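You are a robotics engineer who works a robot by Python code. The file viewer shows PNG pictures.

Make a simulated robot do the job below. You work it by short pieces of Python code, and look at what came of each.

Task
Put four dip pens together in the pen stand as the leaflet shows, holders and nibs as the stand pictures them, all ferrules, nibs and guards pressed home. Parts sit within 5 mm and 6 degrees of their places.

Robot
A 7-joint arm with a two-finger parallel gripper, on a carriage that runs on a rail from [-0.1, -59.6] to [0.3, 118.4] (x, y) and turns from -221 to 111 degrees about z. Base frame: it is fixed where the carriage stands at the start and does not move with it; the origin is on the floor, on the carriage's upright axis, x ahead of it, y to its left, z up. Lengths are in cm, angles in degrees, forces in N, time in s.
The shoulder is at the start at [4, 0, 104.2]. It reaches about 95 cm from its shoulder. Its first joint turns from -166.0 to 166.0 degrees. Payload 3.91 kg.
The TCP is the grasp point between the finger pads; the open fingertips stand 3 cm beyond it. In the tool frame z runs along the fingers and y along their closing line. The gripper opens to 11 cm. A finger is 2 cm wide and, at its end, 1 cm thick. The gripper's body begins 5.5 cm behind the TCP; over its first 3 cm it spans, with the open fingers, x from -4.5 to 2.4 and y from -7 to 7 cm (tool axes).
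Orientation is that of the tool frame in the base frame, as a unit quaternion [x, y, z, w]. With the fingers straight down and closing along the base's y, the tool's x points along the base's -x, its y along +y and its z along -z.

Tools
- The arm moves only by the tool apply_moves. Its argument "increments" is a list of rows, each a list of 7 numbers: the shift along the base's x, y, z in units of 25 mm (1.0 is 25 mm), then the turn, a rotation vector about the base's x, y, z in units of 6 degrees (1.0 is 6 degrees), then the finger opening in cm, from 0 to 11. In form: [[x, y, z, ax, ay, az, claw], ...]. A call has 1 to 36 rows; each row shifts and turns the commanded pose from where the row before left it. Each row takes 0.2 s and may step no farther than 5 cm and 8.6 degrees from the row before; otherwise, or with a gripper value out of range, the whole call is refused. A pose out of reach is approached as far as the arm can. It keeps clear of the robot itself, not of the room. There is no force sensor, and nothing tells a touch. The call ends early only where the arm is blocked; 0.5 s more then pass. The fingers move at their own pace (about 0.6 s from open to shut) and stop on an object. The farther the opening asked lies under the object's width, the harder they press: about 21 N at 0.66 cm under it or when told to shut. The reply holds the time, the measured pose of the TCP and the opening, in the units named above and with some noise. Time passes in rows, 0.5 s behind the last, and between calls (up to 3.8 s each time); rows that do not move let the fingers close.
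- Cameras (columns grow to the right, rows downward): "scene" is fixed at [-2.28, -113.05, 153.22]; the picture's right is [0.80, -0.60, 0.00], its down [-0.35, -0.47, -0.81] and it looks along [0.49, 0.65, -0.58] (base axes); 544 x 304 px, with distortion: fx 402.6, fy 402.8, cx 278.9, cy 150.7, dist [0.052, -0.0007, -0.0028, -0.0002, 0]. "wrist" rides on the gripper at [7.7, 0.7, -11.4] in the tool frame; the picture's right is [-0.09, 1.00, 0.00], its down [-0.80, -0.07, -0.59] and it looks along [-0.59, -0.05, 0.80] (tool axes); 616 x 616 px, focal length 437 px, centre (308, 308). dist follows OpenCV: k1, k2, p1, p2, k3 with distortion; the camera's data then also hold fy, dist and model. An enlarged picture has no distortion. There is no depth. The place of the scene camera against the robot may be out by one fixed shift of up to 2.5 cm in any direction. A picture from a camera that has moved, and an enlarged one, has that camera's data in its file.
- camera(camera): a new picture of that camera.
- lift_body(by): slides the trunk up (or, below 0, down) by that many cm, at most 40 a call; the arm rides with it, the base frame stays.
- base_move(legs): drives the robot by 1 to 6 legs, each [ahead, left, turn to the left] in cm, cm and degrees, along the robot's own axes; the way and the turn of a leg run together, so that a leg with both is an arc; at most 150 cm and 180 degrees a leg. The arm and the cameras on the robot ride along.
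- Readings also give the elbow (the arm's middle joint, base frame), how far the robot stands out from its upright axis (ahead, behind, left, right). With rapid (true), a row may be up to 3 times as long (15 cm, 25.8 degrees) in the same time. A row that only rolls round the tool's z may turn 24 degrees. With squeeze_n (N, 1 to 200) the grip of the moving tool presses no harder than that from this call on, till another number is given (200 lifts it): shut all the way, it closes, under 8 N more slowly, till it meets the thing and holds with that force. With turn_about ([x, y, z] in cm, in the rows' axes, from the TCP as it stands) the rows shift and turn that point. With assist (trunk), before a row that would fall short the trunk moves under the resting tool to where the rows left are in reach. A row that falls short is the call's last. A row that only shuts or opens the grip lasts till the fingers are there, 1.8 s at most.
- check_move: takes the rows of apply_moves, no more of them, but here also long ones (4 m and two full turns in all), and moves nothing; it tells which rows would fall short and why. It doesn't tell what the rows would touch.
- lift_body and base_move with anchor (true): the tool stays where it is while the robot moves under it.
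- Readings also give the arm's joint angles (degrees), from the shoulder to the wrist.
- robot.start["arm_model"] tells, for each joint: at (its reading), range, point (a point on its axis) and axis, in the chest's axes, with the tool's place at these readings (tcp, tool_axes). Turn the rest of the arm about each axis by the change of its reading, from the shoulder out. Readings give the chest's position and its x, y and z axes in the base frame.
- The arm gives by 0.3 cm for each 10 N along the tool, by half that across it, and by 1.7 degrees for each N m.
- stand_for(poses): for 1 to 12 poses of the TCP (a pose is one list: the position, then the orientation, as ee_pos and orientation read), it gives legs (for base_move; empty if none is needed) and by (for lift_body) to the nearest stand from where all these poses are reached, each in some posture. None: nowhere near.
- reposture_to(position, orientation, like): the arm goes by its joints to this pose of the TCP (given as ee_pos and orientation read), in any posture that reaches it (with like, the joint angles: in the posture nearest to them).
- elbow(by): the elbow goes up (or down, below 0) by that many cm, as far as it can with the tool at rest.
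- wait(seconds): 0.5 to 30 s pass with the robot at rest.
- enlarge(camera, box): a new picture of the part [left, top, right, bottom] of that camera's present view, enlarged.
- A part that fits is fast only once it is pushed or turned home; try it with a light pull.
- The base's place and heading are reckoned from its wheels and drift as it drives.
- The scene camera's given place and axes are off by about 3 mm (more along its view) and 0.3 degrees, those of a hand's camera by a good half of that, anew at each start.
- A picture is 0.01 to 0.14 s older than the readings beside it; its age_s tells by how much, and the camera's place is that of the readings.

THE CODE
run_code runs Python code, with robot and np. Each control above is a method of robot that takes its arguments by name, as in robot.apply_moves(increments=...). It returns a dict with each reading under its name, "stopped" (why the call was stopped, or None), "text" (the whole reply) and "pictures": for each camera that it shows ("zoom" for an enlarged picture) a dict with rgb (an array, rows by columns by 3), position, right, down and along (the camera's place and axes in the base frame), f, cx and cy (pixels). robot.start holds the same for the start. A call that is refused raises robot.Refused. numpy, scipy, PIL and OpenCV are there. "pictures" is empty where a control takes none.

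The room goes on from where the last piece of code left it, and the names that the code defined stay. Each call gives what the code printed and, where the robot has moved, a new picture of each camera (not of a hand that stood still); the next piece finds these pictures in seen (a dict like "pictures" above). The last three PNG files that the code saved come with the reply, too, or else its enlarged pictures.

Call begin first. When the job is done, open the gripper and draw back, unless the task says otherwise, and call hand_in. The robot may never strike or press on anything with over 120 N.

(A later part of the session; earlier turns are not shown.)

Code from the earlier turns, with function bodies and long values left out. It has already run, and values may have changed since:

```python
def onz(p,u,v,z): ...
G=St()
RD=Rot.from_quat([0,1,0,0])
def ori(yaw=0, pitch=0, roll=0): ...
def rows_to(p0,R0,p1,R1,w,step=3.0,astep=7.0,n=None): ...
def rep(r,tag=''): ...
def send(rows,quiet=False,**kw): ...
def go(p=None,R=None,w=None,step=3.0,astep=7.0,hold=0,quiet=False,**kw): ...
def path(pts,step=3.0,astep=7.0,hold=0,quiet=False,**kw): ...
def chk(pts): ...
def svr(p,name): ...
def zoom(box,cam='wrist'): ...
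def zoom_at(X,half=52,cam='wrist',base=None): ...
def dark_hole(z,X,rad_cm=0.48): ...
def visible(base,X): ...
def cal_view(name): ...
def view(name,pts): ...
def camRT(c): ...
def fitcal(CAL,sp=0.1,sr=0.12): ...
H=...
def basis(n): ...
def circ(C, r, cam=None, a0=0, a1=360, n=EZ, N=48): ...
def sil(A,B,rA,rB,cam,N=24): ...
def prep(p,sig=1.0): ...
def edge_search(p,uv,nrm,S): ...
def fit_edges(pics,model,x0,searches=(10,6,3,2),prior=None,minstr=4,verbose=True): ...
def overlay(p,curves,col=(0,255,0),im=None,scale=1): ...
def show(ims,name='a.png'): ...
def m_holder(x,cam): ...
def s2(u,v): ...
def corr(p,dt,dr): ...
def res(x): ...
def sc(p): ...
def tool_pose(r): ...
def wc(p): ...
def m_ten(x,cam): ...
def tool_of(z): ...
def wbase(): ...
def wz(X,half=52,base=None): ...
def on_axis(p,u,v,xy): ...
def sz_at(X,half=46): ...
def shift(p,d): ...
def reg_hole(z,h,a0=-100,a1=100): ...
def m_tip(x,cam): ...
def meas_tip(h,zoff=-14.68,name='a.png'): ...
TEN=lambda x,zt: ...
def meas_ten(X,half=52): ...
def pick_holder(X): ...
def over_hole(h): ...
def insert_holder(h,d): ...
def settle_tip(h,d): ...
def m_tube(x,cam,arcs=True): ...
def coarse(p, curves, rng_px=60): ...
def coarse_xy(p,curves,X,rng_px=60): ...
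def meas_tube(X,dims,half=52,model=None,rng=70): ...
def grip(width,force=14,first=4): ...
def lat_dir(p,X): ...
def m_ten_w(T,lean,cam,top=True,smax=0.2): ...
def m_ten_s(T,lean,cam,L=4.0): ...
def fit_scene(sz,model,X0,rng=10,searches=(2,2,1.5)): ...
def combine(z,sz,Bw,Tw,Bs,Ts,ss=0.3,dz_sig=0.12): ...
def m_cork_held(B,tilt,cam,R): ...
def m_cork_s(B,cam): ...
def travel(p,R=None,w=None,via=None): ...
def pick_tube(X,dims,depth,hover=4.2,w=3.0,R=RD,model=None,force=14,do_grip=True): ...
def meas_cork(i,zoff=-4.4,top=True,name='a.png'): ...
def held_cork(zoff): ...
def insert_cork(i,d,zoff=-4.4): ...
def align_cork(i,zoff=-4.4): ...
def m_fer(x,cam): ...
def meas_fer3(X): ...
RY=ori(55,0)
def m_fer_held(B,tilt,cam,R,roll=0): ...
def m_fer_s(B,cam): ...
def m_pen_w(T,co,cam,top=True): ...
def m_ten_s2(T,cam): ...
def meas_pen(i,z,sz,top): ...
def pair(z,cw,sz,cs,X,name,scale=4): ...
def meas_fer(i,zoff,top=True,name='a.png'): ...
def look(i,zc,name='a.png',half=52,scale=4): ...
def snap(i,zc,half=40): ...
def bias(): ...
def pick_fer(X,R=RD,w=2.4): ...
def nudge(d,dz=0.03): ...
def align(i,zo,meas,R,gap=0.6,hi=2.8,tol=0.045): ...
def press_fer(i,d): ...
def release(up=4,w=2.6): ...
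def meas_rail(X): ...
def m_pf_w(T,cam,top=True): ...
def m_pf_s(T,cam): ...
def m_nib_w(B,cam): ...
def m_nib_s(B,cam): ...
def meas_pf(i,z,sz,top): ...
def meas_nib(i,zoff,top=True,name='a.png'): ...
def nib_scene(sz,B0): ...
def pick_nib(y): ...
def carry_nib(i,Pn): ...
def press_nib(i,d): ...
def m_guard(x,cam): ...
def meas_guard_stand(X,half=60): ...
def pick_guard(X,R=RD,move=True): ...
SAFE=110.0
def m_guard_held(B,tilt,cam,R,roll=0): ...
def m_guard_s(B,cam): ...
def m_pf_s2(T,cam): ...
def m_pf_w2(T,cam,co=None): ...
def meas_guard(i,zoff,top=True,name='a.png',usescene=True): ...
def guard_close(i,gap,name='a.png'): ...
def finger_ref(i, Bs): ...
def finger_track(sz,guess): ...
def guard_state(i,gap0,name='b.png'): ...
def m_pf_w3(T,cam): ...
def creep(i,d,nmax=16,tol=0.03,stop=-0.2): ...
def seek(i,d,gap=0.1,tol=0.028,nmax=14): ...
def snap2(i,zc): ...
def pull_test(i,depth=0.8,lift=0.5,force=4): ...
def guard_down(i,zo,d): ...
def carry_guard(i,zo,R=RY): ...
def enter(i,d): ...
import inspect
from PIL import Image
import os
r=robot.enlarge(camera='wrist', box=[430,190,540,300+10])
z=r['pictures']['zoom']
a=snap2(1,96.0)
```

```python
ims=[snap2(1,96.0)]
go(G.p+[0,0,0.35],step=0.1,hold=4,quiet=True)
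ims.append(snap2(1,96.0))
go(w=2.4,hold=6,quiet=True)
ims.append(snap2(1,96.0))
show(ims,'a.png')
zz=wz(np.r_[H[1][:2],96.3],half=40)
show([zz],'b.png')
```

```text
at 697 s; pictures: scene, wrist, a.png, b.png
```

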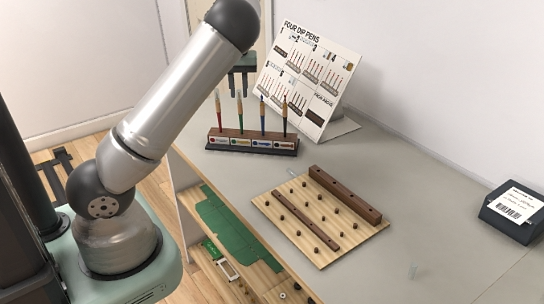

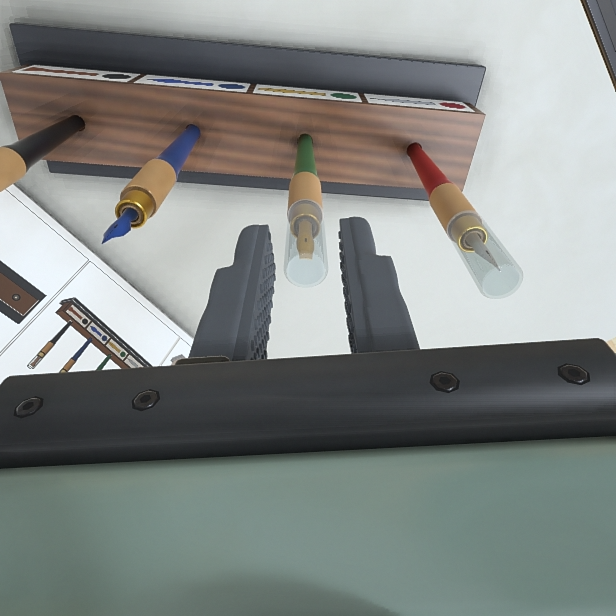

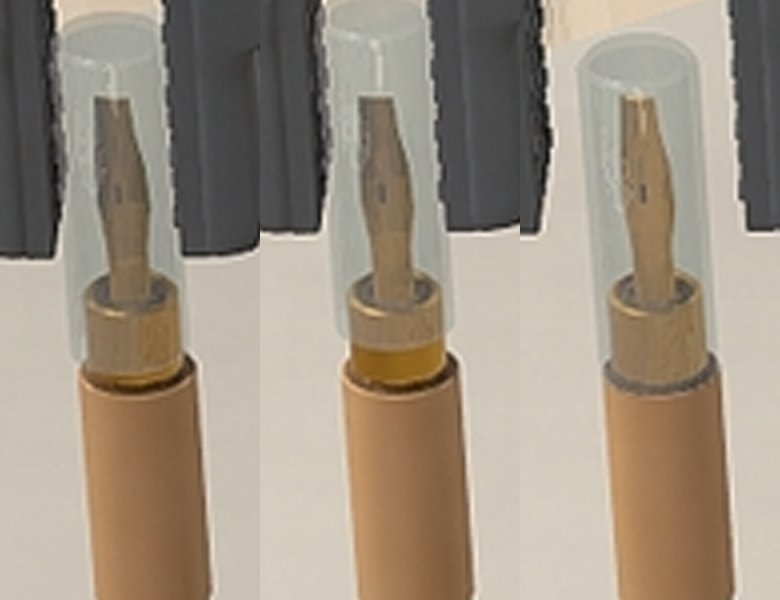

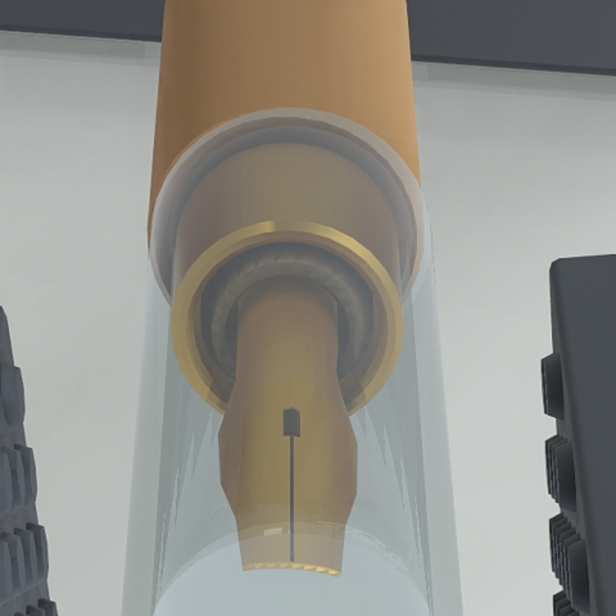

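```python
go(G.p+[0,0,4],step=1.5,hold=1,quiet=True)
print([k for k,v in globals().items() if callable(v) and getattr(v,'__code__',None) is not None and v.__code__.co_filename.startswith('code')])
X3=np.array([52,-83,84.1])
print(chk([[52,-83,SAFE],[52,-83,90],[52,-83,84.5]]) if True else '')
z=sz_at(X3-[0,0,2],half=25)
show([z],'a.png')
```

```text
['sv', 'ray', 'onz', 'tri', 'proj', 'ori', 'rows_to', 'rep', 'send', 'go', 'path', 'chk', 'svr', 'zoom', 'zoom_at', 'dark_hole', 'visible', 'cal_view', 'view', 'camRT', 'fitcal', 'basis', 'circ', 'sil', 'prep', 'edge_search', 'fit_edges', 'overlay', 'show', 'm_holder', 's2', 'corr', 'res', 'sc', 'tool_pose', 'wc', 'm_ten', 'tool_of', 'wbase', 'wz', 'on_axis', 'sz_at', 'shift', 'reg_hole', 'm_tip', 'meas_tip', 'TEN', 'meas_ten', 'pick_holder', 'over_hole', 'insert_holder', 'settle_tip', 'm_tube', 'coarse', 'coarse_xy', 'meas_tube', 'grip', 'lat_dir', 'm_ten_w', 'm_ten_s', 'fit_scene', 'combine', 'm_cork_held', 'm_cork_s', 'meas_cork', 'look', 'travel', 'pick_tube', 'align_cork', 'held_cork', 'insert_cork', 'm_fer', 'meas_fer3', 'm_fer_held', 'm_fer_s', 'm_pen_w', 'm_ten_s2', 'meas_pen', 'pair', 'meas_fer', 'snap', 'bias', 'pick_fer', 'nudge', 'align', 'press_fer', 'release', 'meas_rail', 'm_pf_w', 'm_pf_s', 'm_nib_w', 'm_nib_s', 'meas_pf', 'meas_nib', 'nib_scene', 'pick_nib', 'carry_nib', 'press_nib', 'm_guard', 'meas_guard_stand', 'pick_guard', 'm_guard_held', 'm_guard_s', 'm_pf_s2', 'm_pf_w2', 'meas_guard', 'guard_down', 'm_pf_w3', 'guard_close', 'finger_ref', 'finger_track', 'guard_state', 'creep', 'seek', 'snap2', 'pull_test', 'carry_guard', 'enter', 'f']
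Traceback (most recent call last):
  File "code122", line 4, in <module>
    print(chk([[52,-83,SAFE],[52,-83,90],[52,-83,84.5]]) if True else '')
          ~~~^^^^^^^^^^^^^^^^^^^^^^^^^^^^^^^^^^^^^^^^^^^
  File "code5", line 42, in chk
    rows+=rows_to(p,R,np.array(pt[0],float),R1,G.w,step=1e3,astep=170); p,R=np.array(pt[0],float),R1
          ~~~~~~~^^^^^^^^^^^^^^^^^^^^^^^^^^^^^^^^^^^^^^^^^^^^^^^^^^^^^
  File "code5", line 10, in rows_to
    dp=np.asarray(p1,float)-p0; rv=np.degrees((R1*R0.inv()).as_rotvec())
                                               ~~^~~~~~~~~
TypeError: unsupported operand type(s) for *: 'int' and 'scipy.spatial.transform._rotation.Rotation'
at 698 s; pictures: scene, wrist
```

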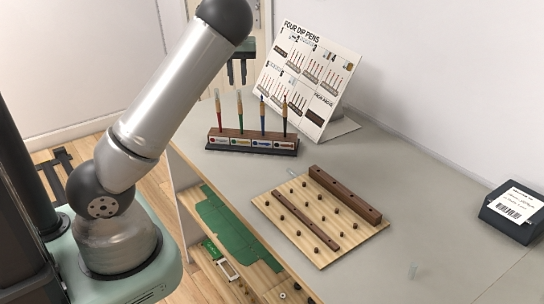

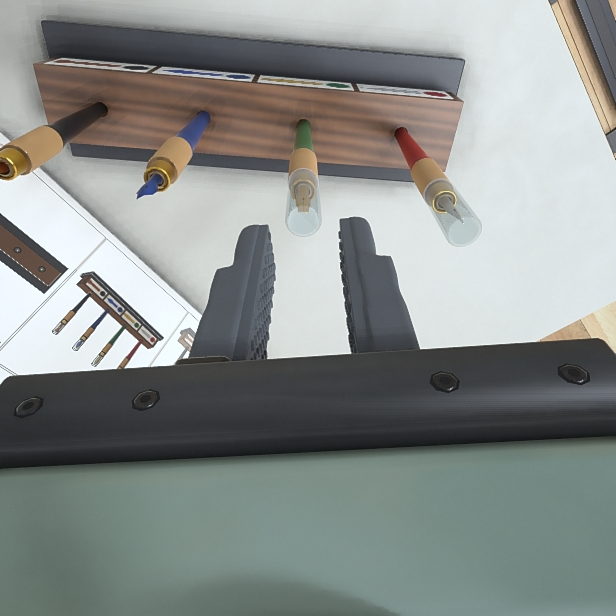

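```python
print(chk([([52,-83,SAFE],RD),([52,-83,90],RD),([52,-83,84.5],RD)]))
z=sz_at(X3-[0,0,2],half=25)
show([z],'a.png')
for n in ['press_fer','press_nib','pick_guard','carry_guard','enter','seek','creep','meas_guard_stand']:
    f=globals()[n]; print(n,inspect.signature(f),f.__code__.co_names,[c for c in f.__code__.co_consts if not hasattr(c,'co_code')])
```

```text
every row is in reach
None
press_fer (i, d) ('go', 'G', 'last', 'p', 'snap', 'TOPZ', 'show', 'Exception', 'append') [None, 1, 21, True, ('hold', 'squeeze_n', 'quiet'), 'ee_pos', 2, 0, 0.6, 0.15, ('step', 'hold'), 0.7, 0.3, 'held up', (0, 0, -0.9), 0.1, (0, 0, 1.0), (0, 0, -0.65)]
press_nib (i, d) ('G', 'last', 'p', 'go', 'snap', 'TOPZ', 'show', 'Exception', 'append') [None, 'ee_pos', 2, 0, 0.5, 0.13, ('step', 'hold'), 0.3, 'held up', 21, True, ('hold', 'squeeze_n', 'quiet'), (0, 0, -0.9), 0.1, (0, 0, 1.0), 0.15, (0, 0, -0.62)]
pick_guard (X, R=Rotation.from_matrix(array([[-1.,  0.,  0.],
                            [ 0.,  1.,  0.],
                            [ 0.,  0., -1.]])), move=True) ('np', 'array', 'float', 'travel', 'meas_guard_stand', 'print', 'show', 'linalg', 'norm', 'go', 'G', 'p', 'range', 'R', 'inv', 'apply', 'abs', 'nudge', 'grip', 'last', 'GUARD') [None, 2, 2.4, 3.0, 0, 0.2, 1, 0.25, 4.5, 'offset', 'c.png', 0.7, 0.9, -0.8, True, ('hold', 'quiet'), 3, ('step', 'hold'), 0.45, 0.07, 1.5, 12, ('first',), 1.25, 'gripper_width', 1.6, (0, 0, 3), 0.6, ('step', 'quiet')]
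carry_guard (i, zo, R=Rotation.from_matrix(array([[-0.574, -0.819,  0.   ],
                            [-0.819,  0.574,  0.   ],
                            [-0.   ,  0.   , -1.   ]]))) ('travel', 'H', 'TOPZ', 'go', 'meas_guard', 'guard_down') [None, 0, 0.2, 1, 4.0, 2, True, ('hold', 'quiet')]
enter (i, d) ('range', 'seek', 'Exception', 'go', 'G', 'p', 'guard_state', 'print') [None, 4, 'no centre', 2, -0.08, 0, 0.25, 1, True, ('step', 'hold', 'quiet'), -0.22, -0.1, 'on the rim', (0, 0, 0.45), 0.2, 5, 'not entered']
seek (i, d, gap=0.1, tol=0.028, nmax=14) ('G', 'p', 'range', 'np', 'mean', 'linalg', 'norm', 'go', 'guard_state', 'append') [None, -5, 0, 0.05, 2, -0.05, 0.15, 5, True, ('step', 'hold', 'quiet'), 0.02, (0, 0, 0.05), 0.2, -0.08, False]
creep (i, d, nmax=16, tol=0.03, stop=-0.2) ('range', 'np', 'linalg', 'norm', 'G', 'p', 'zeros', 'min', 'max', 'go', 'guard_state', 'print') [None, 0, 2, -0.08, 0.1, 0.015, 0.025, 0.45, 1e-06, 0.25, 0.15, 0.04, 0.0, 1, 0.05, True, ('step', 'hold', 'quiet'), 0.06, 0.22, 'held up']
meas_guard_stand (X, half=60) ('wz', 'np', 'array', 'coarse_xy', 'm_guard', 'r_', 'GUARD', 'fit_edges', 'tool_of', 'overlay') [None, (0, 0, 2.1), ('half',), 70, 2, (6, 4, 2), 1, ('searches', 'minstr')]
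at 698 s; pictures: scene, wrist, a.png
```

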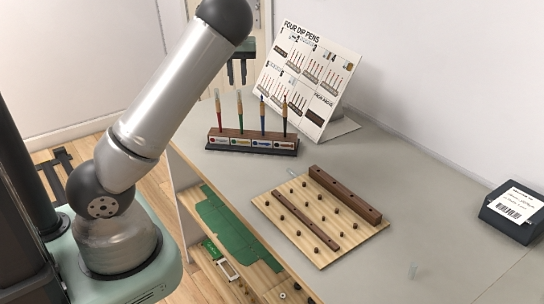

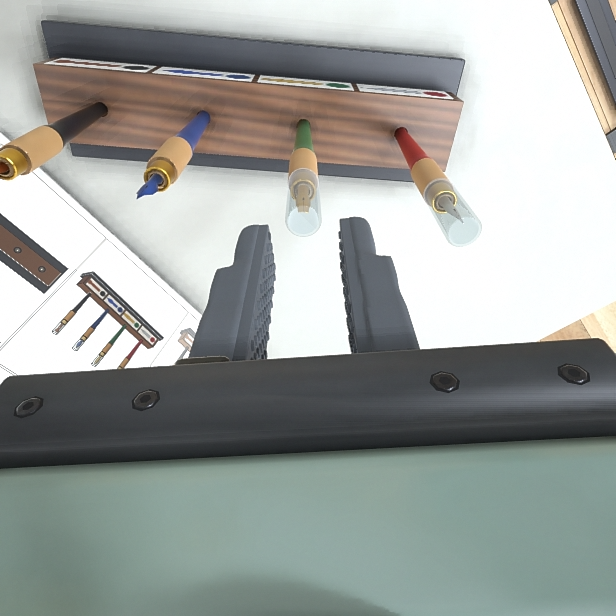

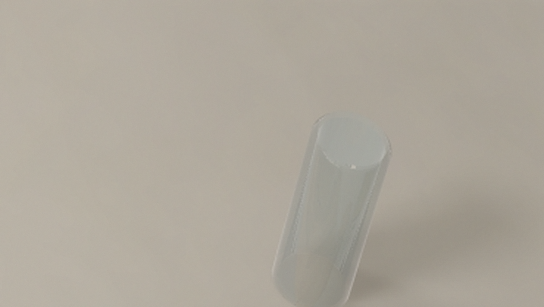

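```python
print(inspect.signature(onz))
P=onz(z,353,141,84.08); print(P)
X3=np.array([P[0],P[1],84.08])
travel([X3[0]+0.2,X3[1]+0.2,X3[2]+3.0+2.0],RD,3.0)
go(hold=3,quiet=True)
Xm,tp,im=meas_guard_stand(X3); print(Xm,tp,Xm-X3)
show([im],'c.png')
```

```text
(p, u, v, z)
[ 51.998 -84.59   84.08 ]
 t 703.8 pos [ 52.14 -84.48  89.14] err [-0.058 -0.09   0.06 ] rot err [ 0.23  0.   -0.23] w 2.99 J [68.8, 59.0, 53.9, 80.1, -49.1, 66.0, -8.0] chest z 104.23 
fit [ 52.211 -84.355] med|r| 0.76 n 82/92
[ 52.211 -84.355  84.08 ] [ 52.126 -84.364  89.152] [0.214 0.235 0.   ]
at 705 s; pictures: scene, wrist, c.png
```

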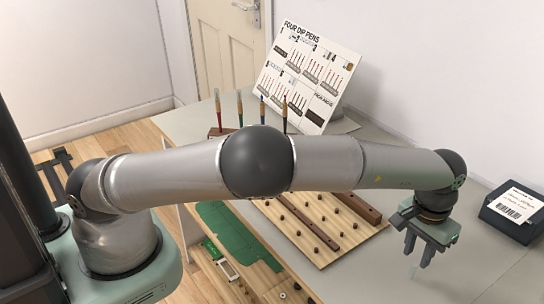

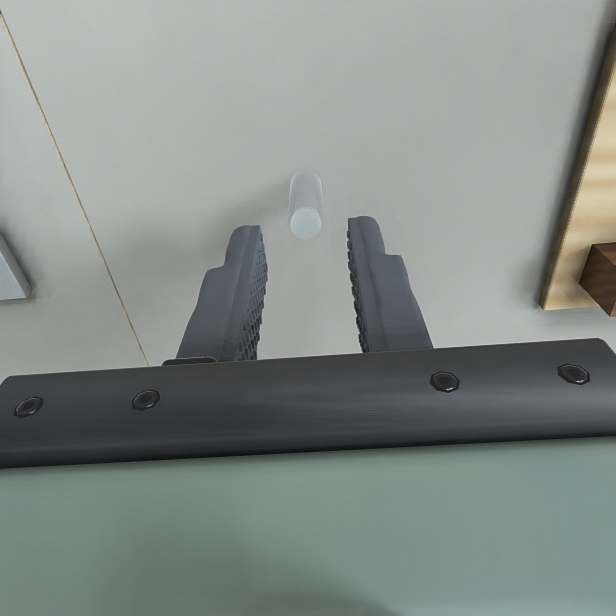

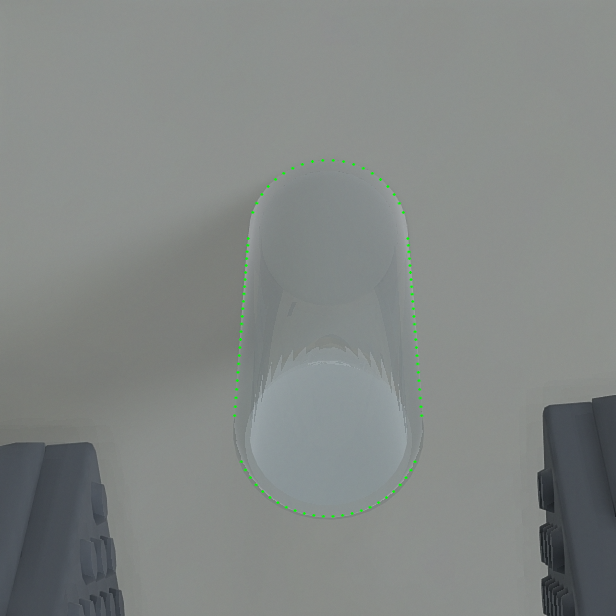

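```python
ZO=pick_guard(Xm,RD,move=False); print(ZO)
```

```text
fit [ 52.212 -84.357] med|r| 0.70 n 84/92
offset [ 0.086  0.007 -5.072]
 t 706.8 pos [ 52.15 -84.52  84.67] err [-0.125 -0.136 -0.01 ] rot err [ 0.23  0.   -0.23] w 2.99 J [68.0, 62.5, 52.0, 80.5, -51.7, 62.5, -6.8] chest z 104.2 
fit [ 52.099 -84.48 ] med|r| 0.60 n 83/92
offset [-0.013  0.079 -0.56 ]
fit [ 52.105 -84.477] med|r| 0.56 n 86/92
offset [-0.007  0.093 -0.57 ]
fit [ 52.106 -84.479] med|r| 0.56 n 84/92
offset [-0.005  0.091 -0.569]
 t 711.8 pos [ 52.15 -84.53  84.68] err [-0.116 -0.239  0.   ] rot err [ 0.23  0.   -0.23] w 1.42 J [68.0, 62.5, 52.0, 80.4, -51.7, 62.5, -6.8] chest z 104.2 
-4.819413401438894
at 713 s; pictures: scene, wrist, c.png
```

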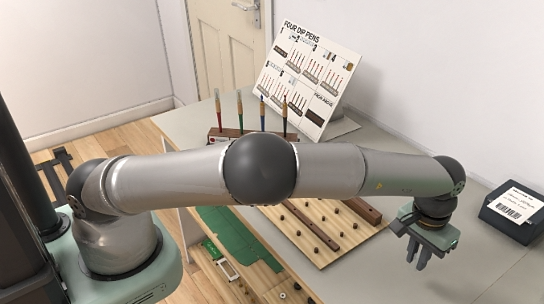

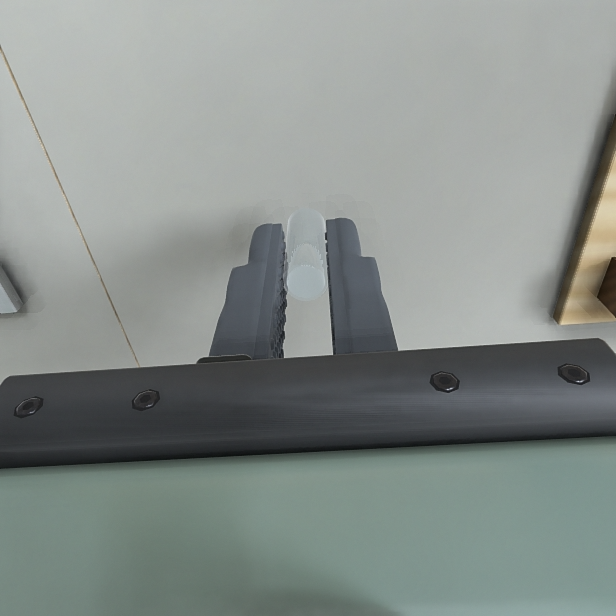

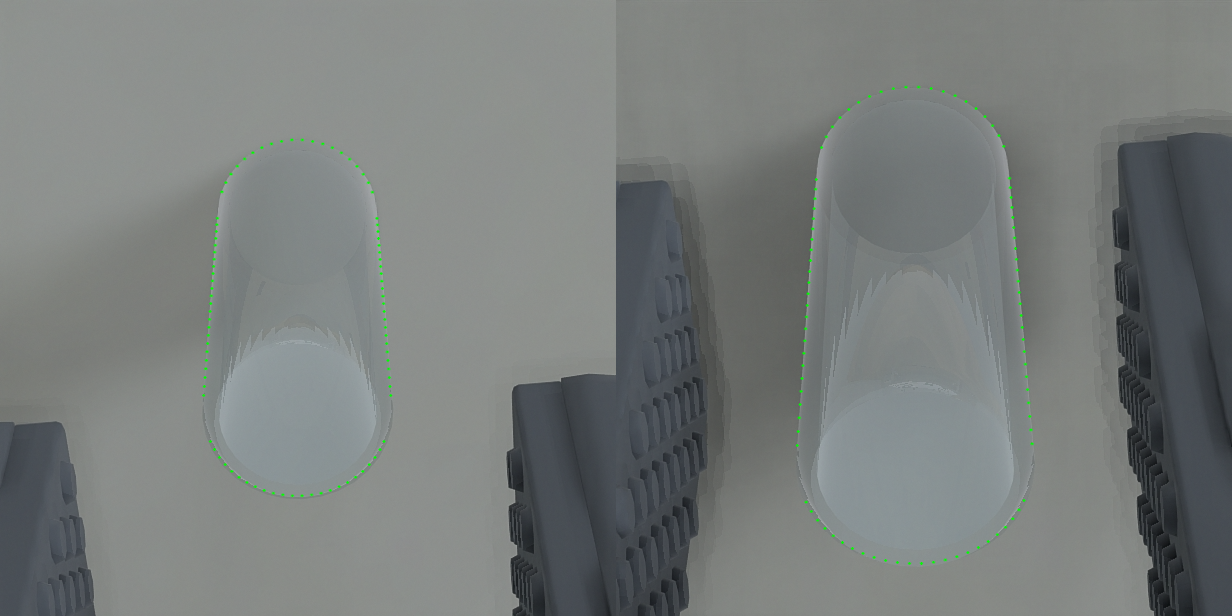

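```python
d=carry_guard(2,ZO); print(d)
```

```text
t 719.3 pos [ 55.08 -24.7  104.78] err [-0.054 -0.246 -0.199] rot err [ 0.15 -0.05 -0.33] w 1.42 J [18.6, 46.3, 70.0, 85.6, -43.8, 78.7, -0.6] chest z 104.3 
held in tool [0.023 0.015 4.696] tilt [0.345 0.092]
wrist d [ 0.159 -0.035  4.017] | scene lat -0.076 dz 3.888 | joint d [0.117 0.043 3.896] T [ 54.799 -24.705  96.137] chi 80.5
held in tool [0.025 0.013 4.694] tilt [0.351 0.081]
wrist d [-0.032 -0.011  3.797] | scene lat -0.048 dz 3.844 | joint d [-0.053 -0.022  3.847] T [ 54.895 -24.683  96.128] chi 2.0
held in tool [0.025 0.013 4.694] tilt [0.351 0.081]
wrist d [-0.047 -0.099  0.916] | scene lat 0.014 dz 0.910 | joint d [-0.043 -0.092  0.9  ] T [ 54.882 -24.716  96.144] chi 1.0
[-0.043 -0.092  0.9  ]
at 724 s; pictures: scene, wrist, a.png, b.png
```

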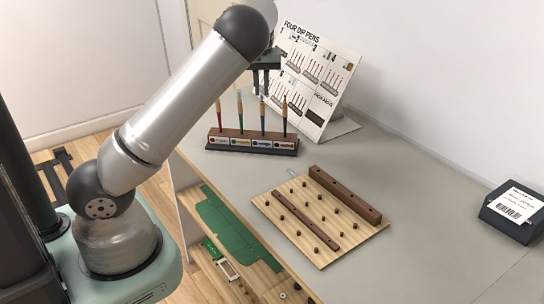

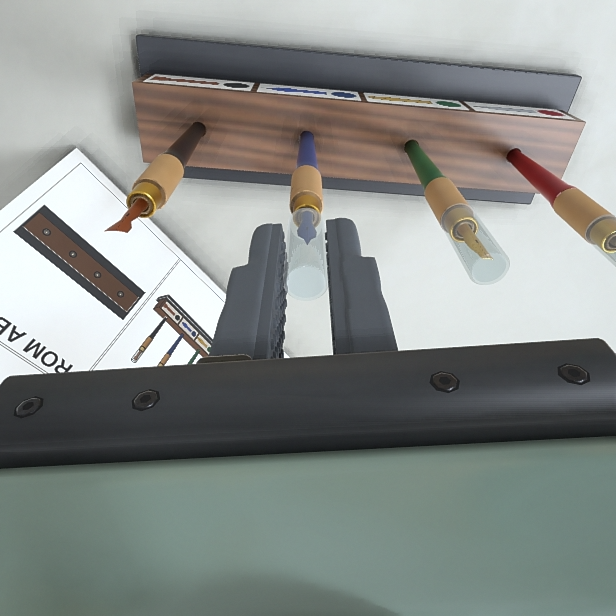

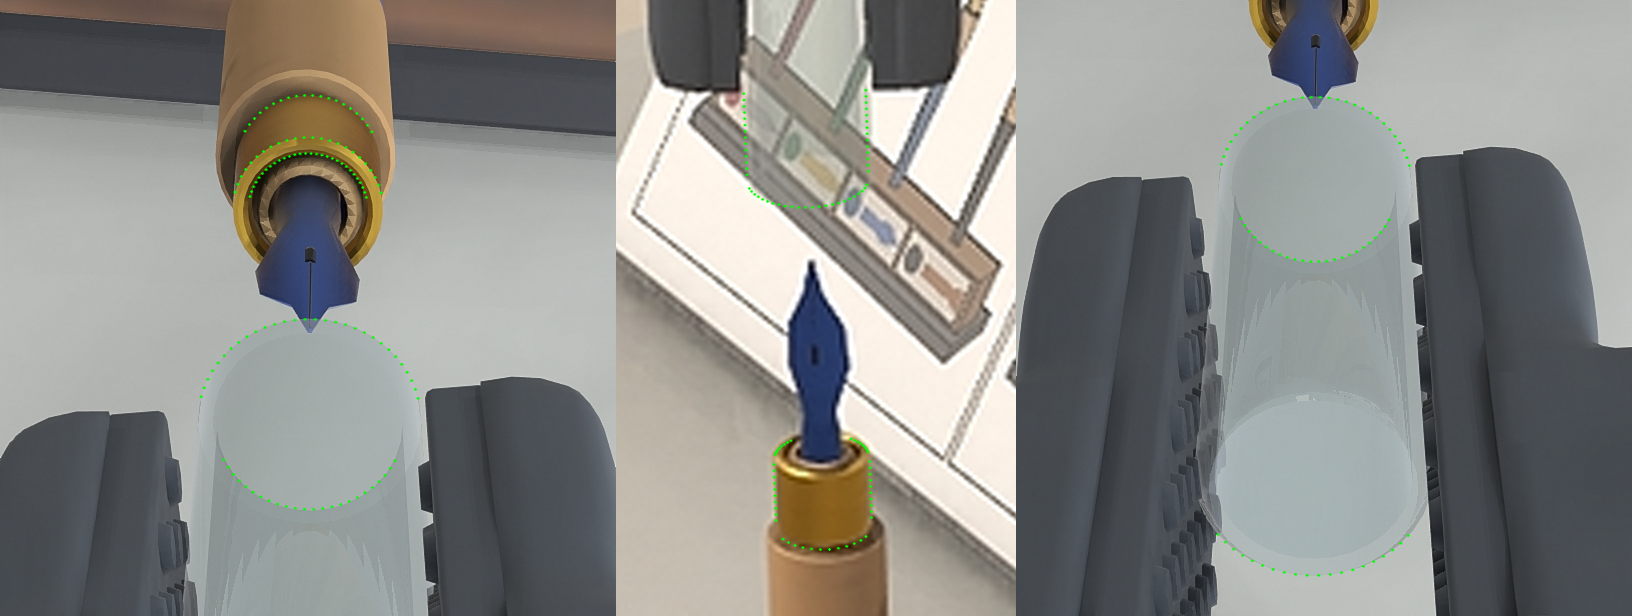

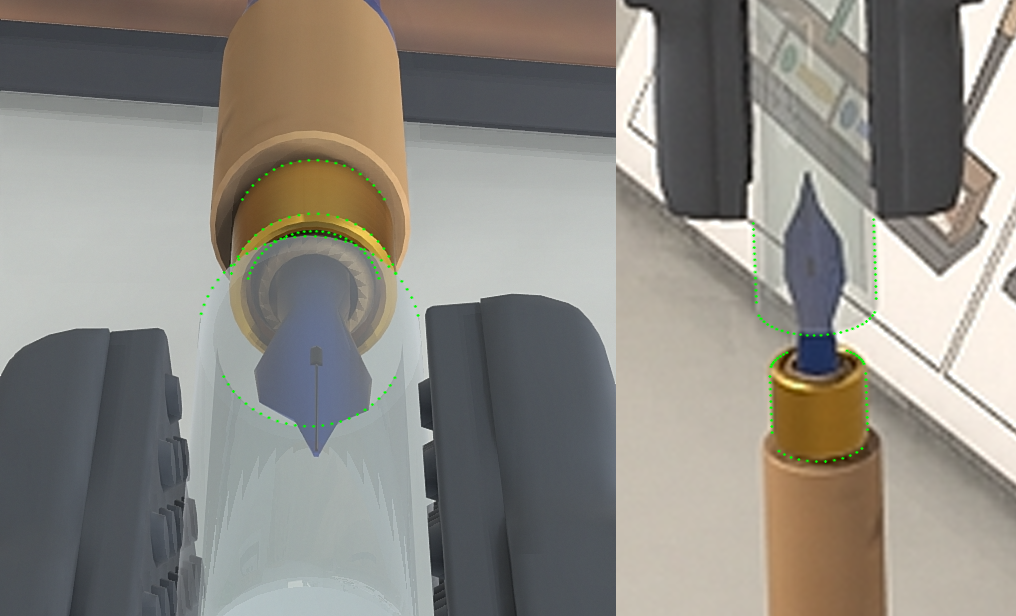

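```python
d=enter(2,d); print(d, G.p)
```

```text
d [0.143 0.129 0.031] tool [-0.188 -0.042] scene lat res px 0.08 cmd z 100.95
d [0.091 0.036 0.035] tool [-0.082 -0.053] scene lat res px 0.10 cmd z 100.99
d [0.011 0.092 0.13 ] tool [-0.082  0.044] scene lat res px 0.07 cmd z 101.06
d [-0.046  0.019  0.026] tool [0.011 0.048] scene lat res px 0.15 cmd z 101.02
d [-0.051  0.013  0.127] tool [0.018 0.049] scene lat res px 0.06 cmd z 101.08
d [-0.047  0.017  0.02 ] tool [0.013 0.048] scene lat res px 0.17 cmd z 101.00
d [-0.038 -0.128  0.134] tool [ 0.126 -0.043] scene lat res px 0.00 cmd z 101.06
d [ 0.028 -0.045  0.12 ] tool [ 0.021 -0.048] scene lat res px 0.08 cmd z 101.01
d [ 0.028 -0.046  0.121] tool [ 0.021 -0.05 ] scene lat res px 0.12 cmd z 101.10
d [-0.051  0.013  0.119] tool [0.018 0.049] scene lat res px 0.14 cmd z 101.05
d [-0.051  0.015  0.021] tool [0.017 0.05 ] scene lat res px 0.17 cmd z 100.99
d [0.008 0.092 0.112] tool [-0.08   0.047] scene lat res px 0.19 cmd z 101.04
d [0.117 0.095 0.042] tool [-0.145 -0.04 ] scene lat res px 0.17 cmd z 100.99
d [0.115 0.094 0.048] tool [-0.144 -0.04 ] scene lat res px 0.12 cmd z 101.05
Traceback (most recent call last):
  File "code127", line 1, in <module>
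    d=enter(2,d); print(d, G.p)
  File "code114", line 5, in enter
    if not ok: raise Exception('no centre')
               ^^^^^^^^^^^^^^^^^^^^^^^^^^^^
Exception: no centre
at 743 s; pictures: scene, wrist, b.png
```

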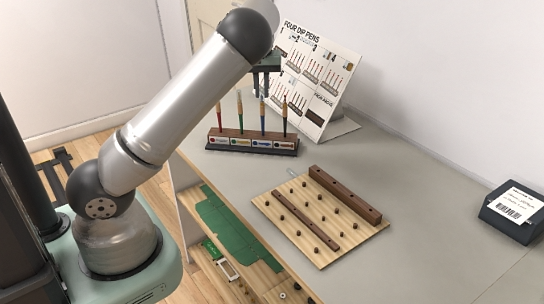

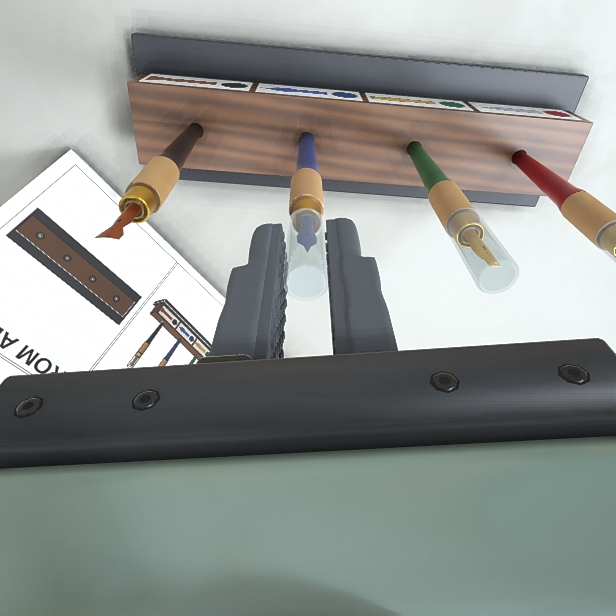

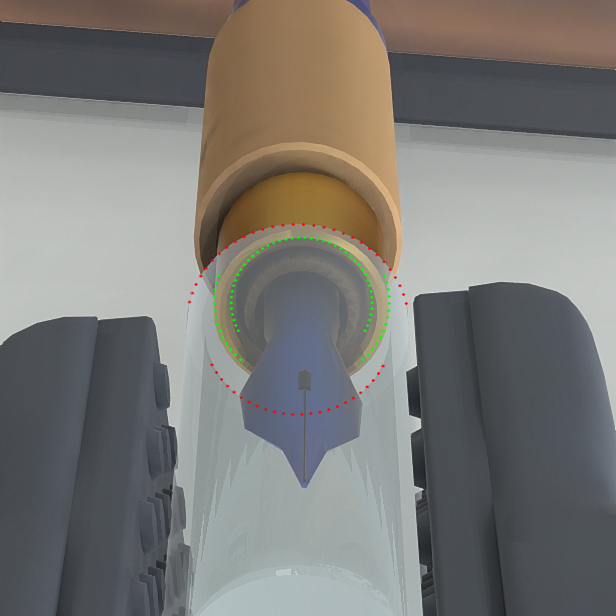

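```python
d=guard_state(2,0.05)
res_=seek(2,d,gap=0.1,tol=0.055,nmax=10); print(res_)
```

```text
d [0.113 0.094 0.046] tool [-0.142 -0.038] scene lat res px 0.11 cmd z 101.05
d [-0.026 -0.071  0.156] tool [ 0.073 -0.019] scene lat res px 0.04 cmd z 101.10
d [-0.027 -0.071  0.056] tool [ 0.073 -0.019] scene lat res px 0.14 cmd z 101.02
d [-0.027 -0.071  0.058] tool [ 0.074 -0.019] scene lat res px 0.12 cmd z 101.07
d [-0.041  0.006  0.115] tool [0.019 0.037] scene lat res px 0.13 cmd z 101.13
(array([-0.041,  0.006,  0.115]), True)
at 748 s; pictures: scene, wrist, b.png
```

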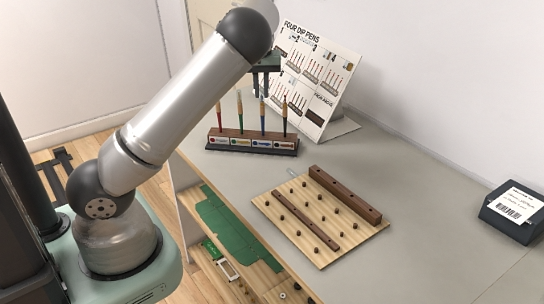

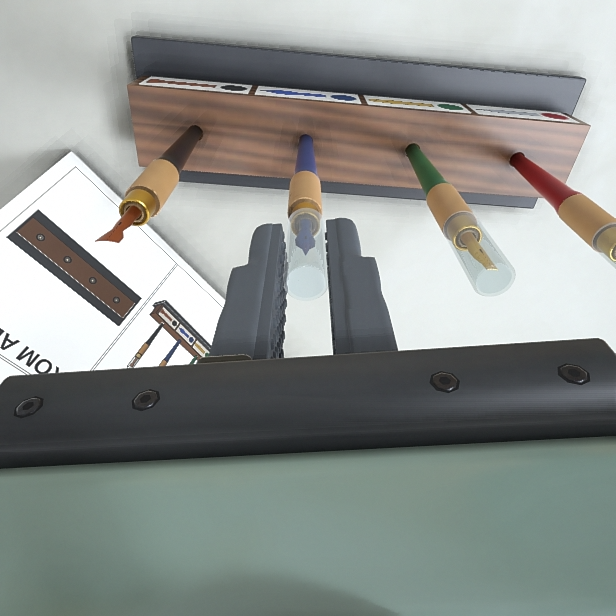

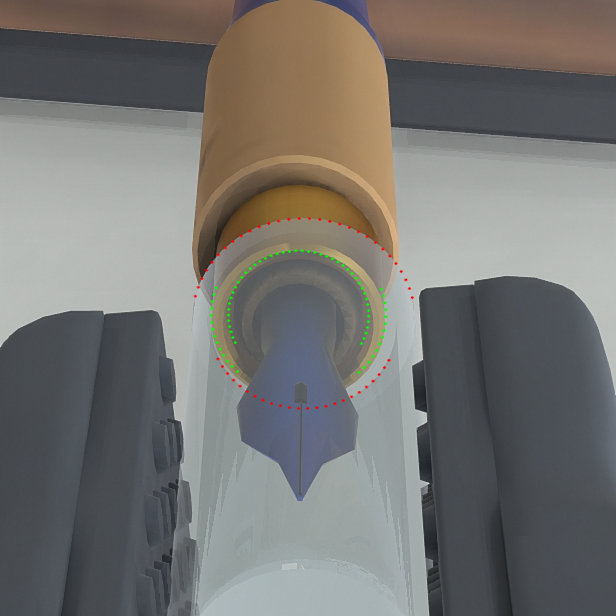

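```python
go(G.p+[0,0,-0.40],step=0.2,hold=4,quiet=True)
d=guard_state(2,-0.25)
show([snap2(2,96.0)],'a.png')
```

```text
d [-0.04   0.005 -0.065] tool [0.019 0.036] scene lat res px 0.20 cmd z 100.73
at 750 s; pictures: scene, wrist, b.png, a.png
```

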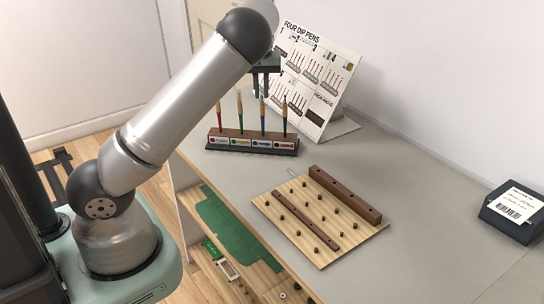

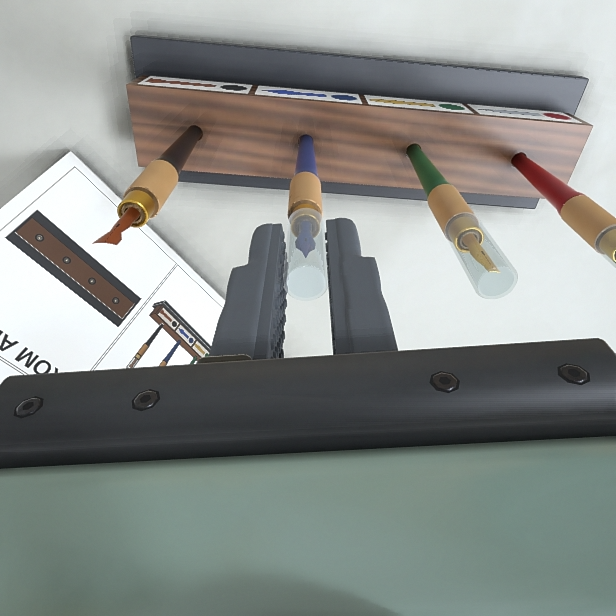

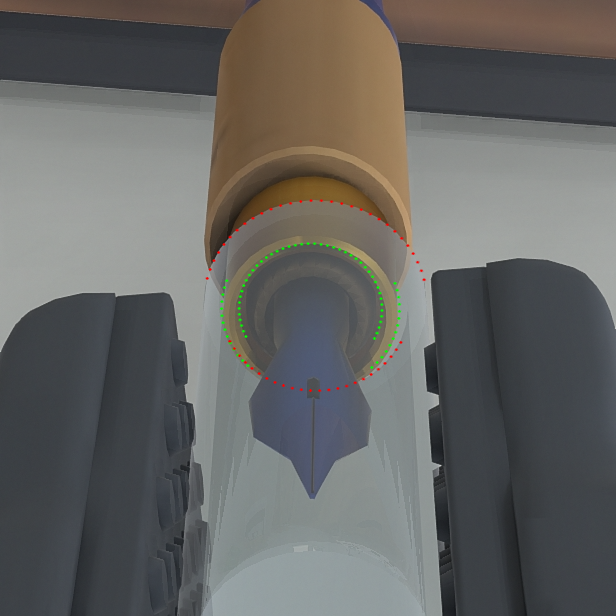

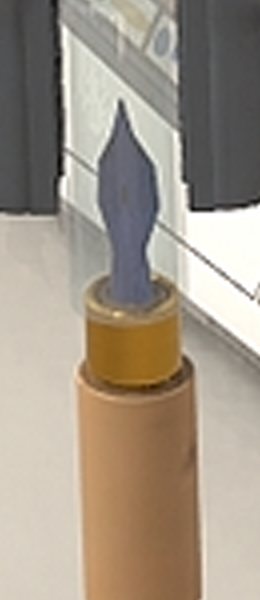

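```python
go(G.p+[0.05,-0.02,0.0],step=0.2,hold=4,quiet=True)
d=guard_state(2,-0.15)
go(G.p+[0.0,0.0,-0.1],step=0.2,hold=4,quiet=True)
d=guard_state(2,-0.2)
show([snap2(2,96.0)],'a.png')
```

```text
d [-0.037  0.011 -0.071] tool [0.013 0.037] scene lat res px 0.20 cmd z 100.73
d [-0.026  0.022 -0.11 ] tool [-0.002  0.034] scene lat res px -0.24 cmd z 100.63
at 752 s; pictures: scene, wrist, b.png, a.png
```

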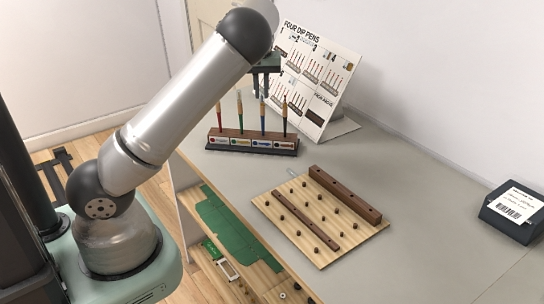

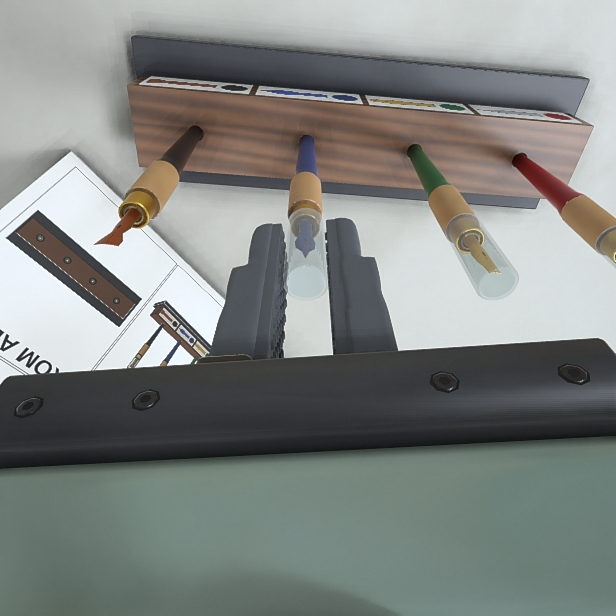

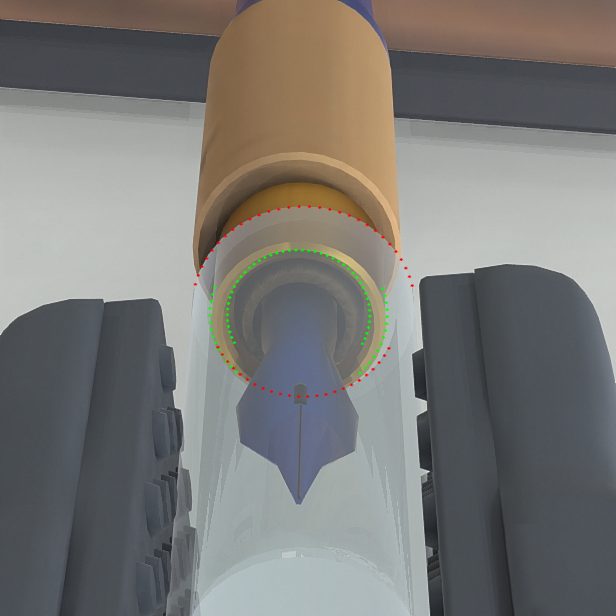

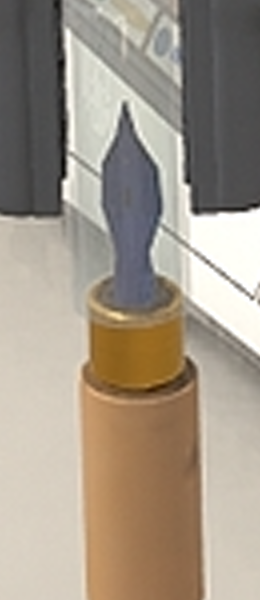

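```python
go(G.p+[0,0,0.50],step=0.25,hold=5,quiet=True)
d=guard_state(2,0.1)
def seek2(i,d,tol=0.026,nmax=25,gap=0.12):
    est=[G.p-d+[0,0,gap]]
    for k in range(nmax):
        if np.linalg.norm(d[:2])<tol and 0.0<d[2]<0.25: return d,True
        tgt=np.mean(est[-6:],0)
        a=np.random.rand()*2*np.pi
        go(tgt+[0.08*np.cos(a),0.08*np.sin(a),0.25],step=0.4,hold=1,quiet=True)
        go(tgt,step=0.3,hold=5,quiet=True)
        d=guard_state(i,gap)
        est.append(G.p-d+[0,0,gap])
    return d,False
d,ok=seek2(2,d); print(d,ok)
```

```text
d [-0.034  0.     0.146] tool [0.019 0.028] scene lat res px -0.14 cmd z 101.13
d [-0.023 -0.001  0.208] tool [0.013 0.018] scene lat res px -0.17 cmd z 101.11
[-0.023 -0.001  0.208] True
at 755 s; pictures: scene, wrist, b.png
```

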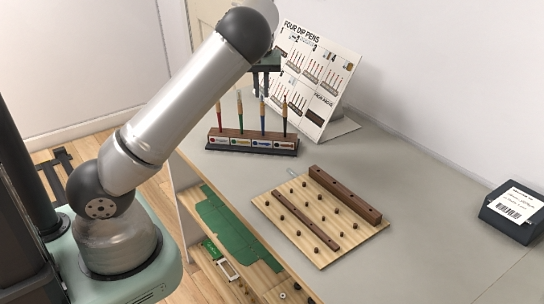

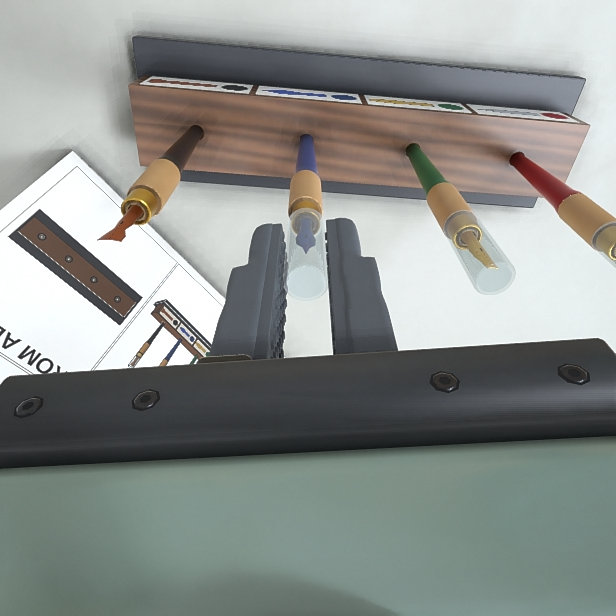

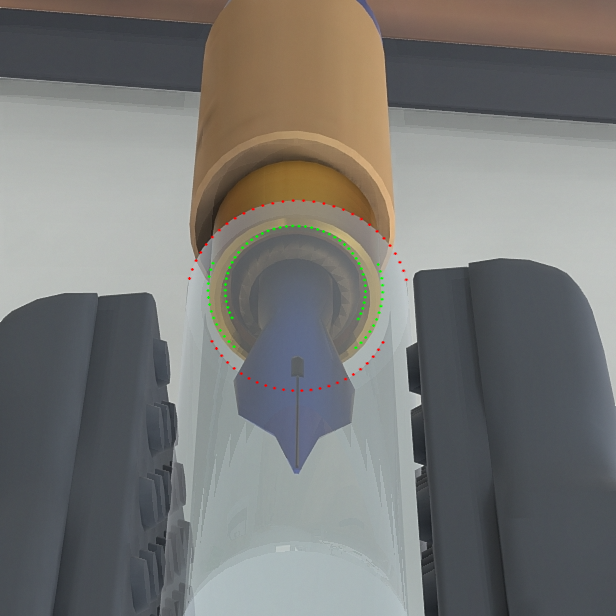

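```python
go(G.p+[0,0,-0.45],step=0.45,hold=4,quiet=True)
d=guard_state(2,-0.2)
show([snap2(2,96.0)],'a.png')
```

```text
d [-0.036 -0.006 -0.066] tool [0.026 0.026] scene lat res px -0.13 cmd z 100.66
at 756 s; pictures: scene, wrist, b.png, a.png
```

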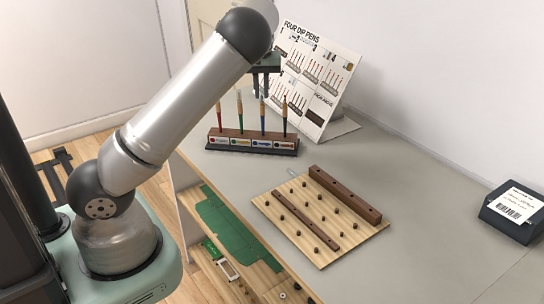

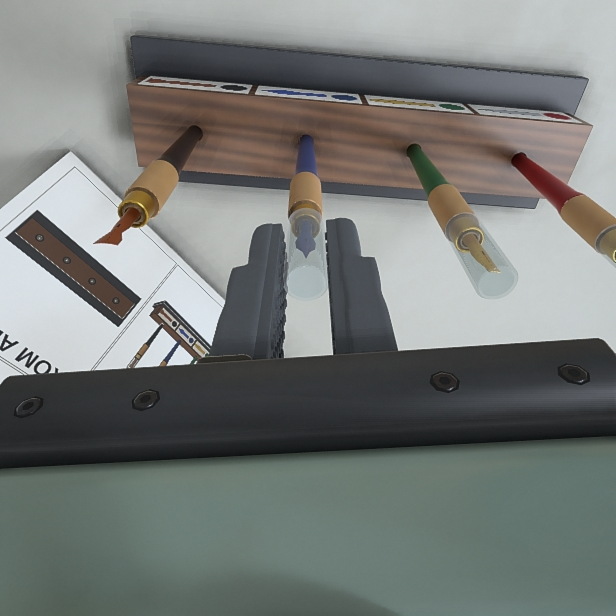

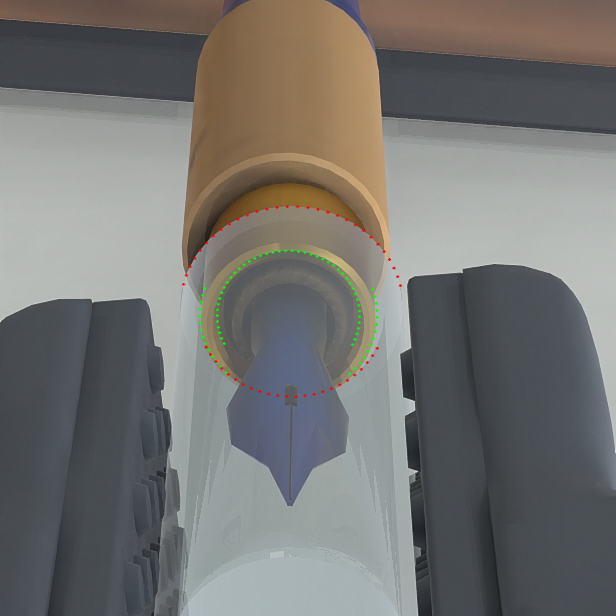

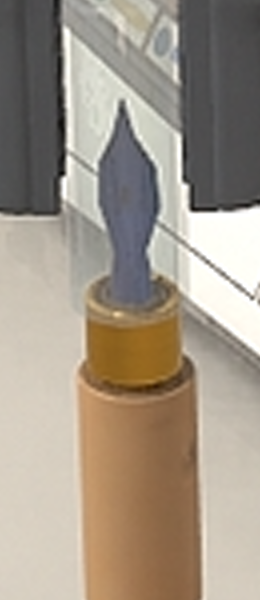

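```python
def enter2(i,bias=np.array([0.01,0,0]),tries=5):
    for t in range(tries):
        go(G.p+[0,0,0.45],step=0.25,hold=5,quiet=True)
        d=guard_state(i,0.12)
        est=[G.p-d+bias+[0,0,0.12]]
        for k in range(14):
            if np.linalg.norm((d-bias)[:2])<0.022 and 0.0<d[2]<0.25: break
            tgt=np.mean(est[-6:],0); a=np.random.rand()*2*np.pi
            go(tgt+[0.08*np.cos(a),0.08*np.sin(a),0.25],step=0.4,hold=1,quiet=True)
            go(tgt,step=0.3,hold=5,quiet=True)
            d=guard_state(i,0.12); est.append(G.p-d+bias+[0,0,0.12])
        go(G.p+[0,0,-0.28-d[2]],step=0.5,hold=4,quiet=True)
        d=guard_state(i,-0.22)
        if d[2]<-0.14: return d,True
        print('on rim')
    return d,False
d,ok=enter2(2,tries=2); print(d,ok)
show([snap2(2,96.0)],'a.png')
```

```text
d [ 0.061 -0.037  0.134] tool [-0.006 -0.071] scene lat res px -0.01 cmd z 101.11
d [-0.055  0.049  0.166] tool [-0.009  0.073] scene lat res px 0.06 cmd z 101.09
d [0.058 0.04  0.111] tool [-0.066 -0.024] scene lat res px 0.03 cmd z 101.07
d [ 0.006 -0.001  0.142] tool [-0.003 -0.005] scene lat res px -0.03 cmd z 101.07
d [-0.005 -0.006 -0.06 ] tool [0.008 0.001] scene lat res px 1.94 cmd z 100.65
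on rim
d [-0.031 -0.026  0.129] tool [0.039 0.011] scene lat res px -0.05 cmd z 101.10
d [0.014 0.006 0.105] tool [-0.013 -0.008] scene lat res px -0.02 cmd z 101.09
d [ 0.019 -0.001 -0.078] tool [-0.01  -0.016] scene lat res px 0.13 cmd z 100.71
on rim
[ 0.019 -0.001 -0.078] False
at 769 s; pictures: scene, wrist, b.png, a.png
```

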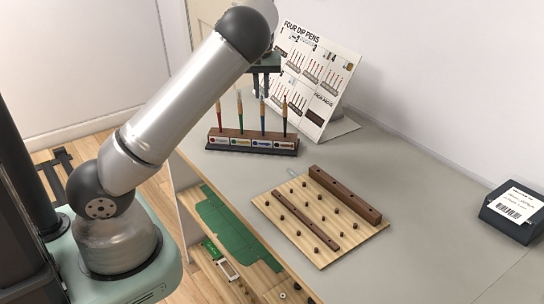

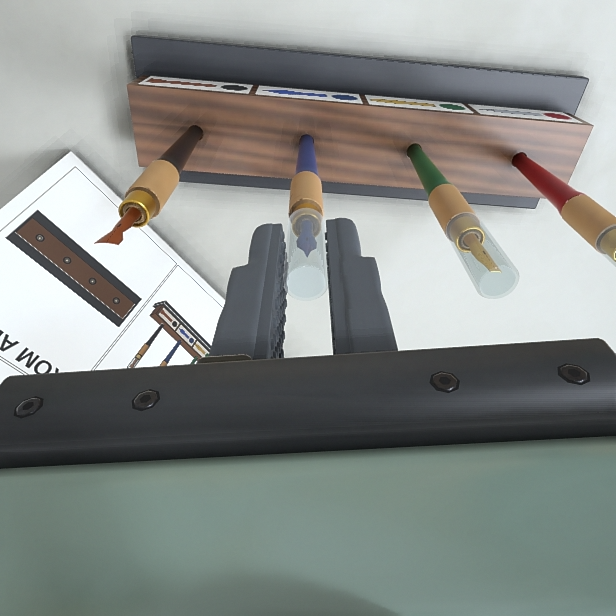

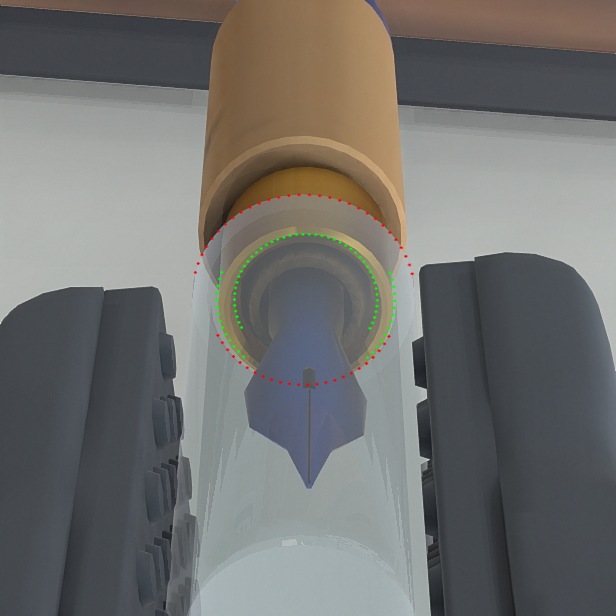

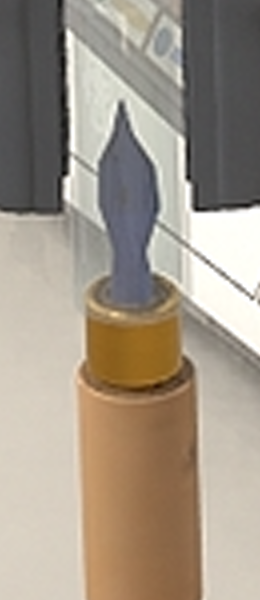

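```python
d,ok=enter2(2,bias=RY.apply([-0.04,0,0]),tries=1); print(d,ok)
show([snap2(2,96.0)],'a.png')
```

```text
d [-0.042 -0.065  0.259] tool [ 0.076 -0.003] scene lat res px -0.23 cmd z 101.16
d [0.017 0.037 0.139] tool [-0.041  0.008] scene lat res px -0.07 cmd z 101.02
d [ 0.001  0.017 -0.04 ] tool [-0.014  0.009] scene lat res px -0.10 cmd z 100.60
on rim
[ 0.001  0.017 -0.04 ] False
at 773 s; pictures: scene, wrist, b.png, a.png
```

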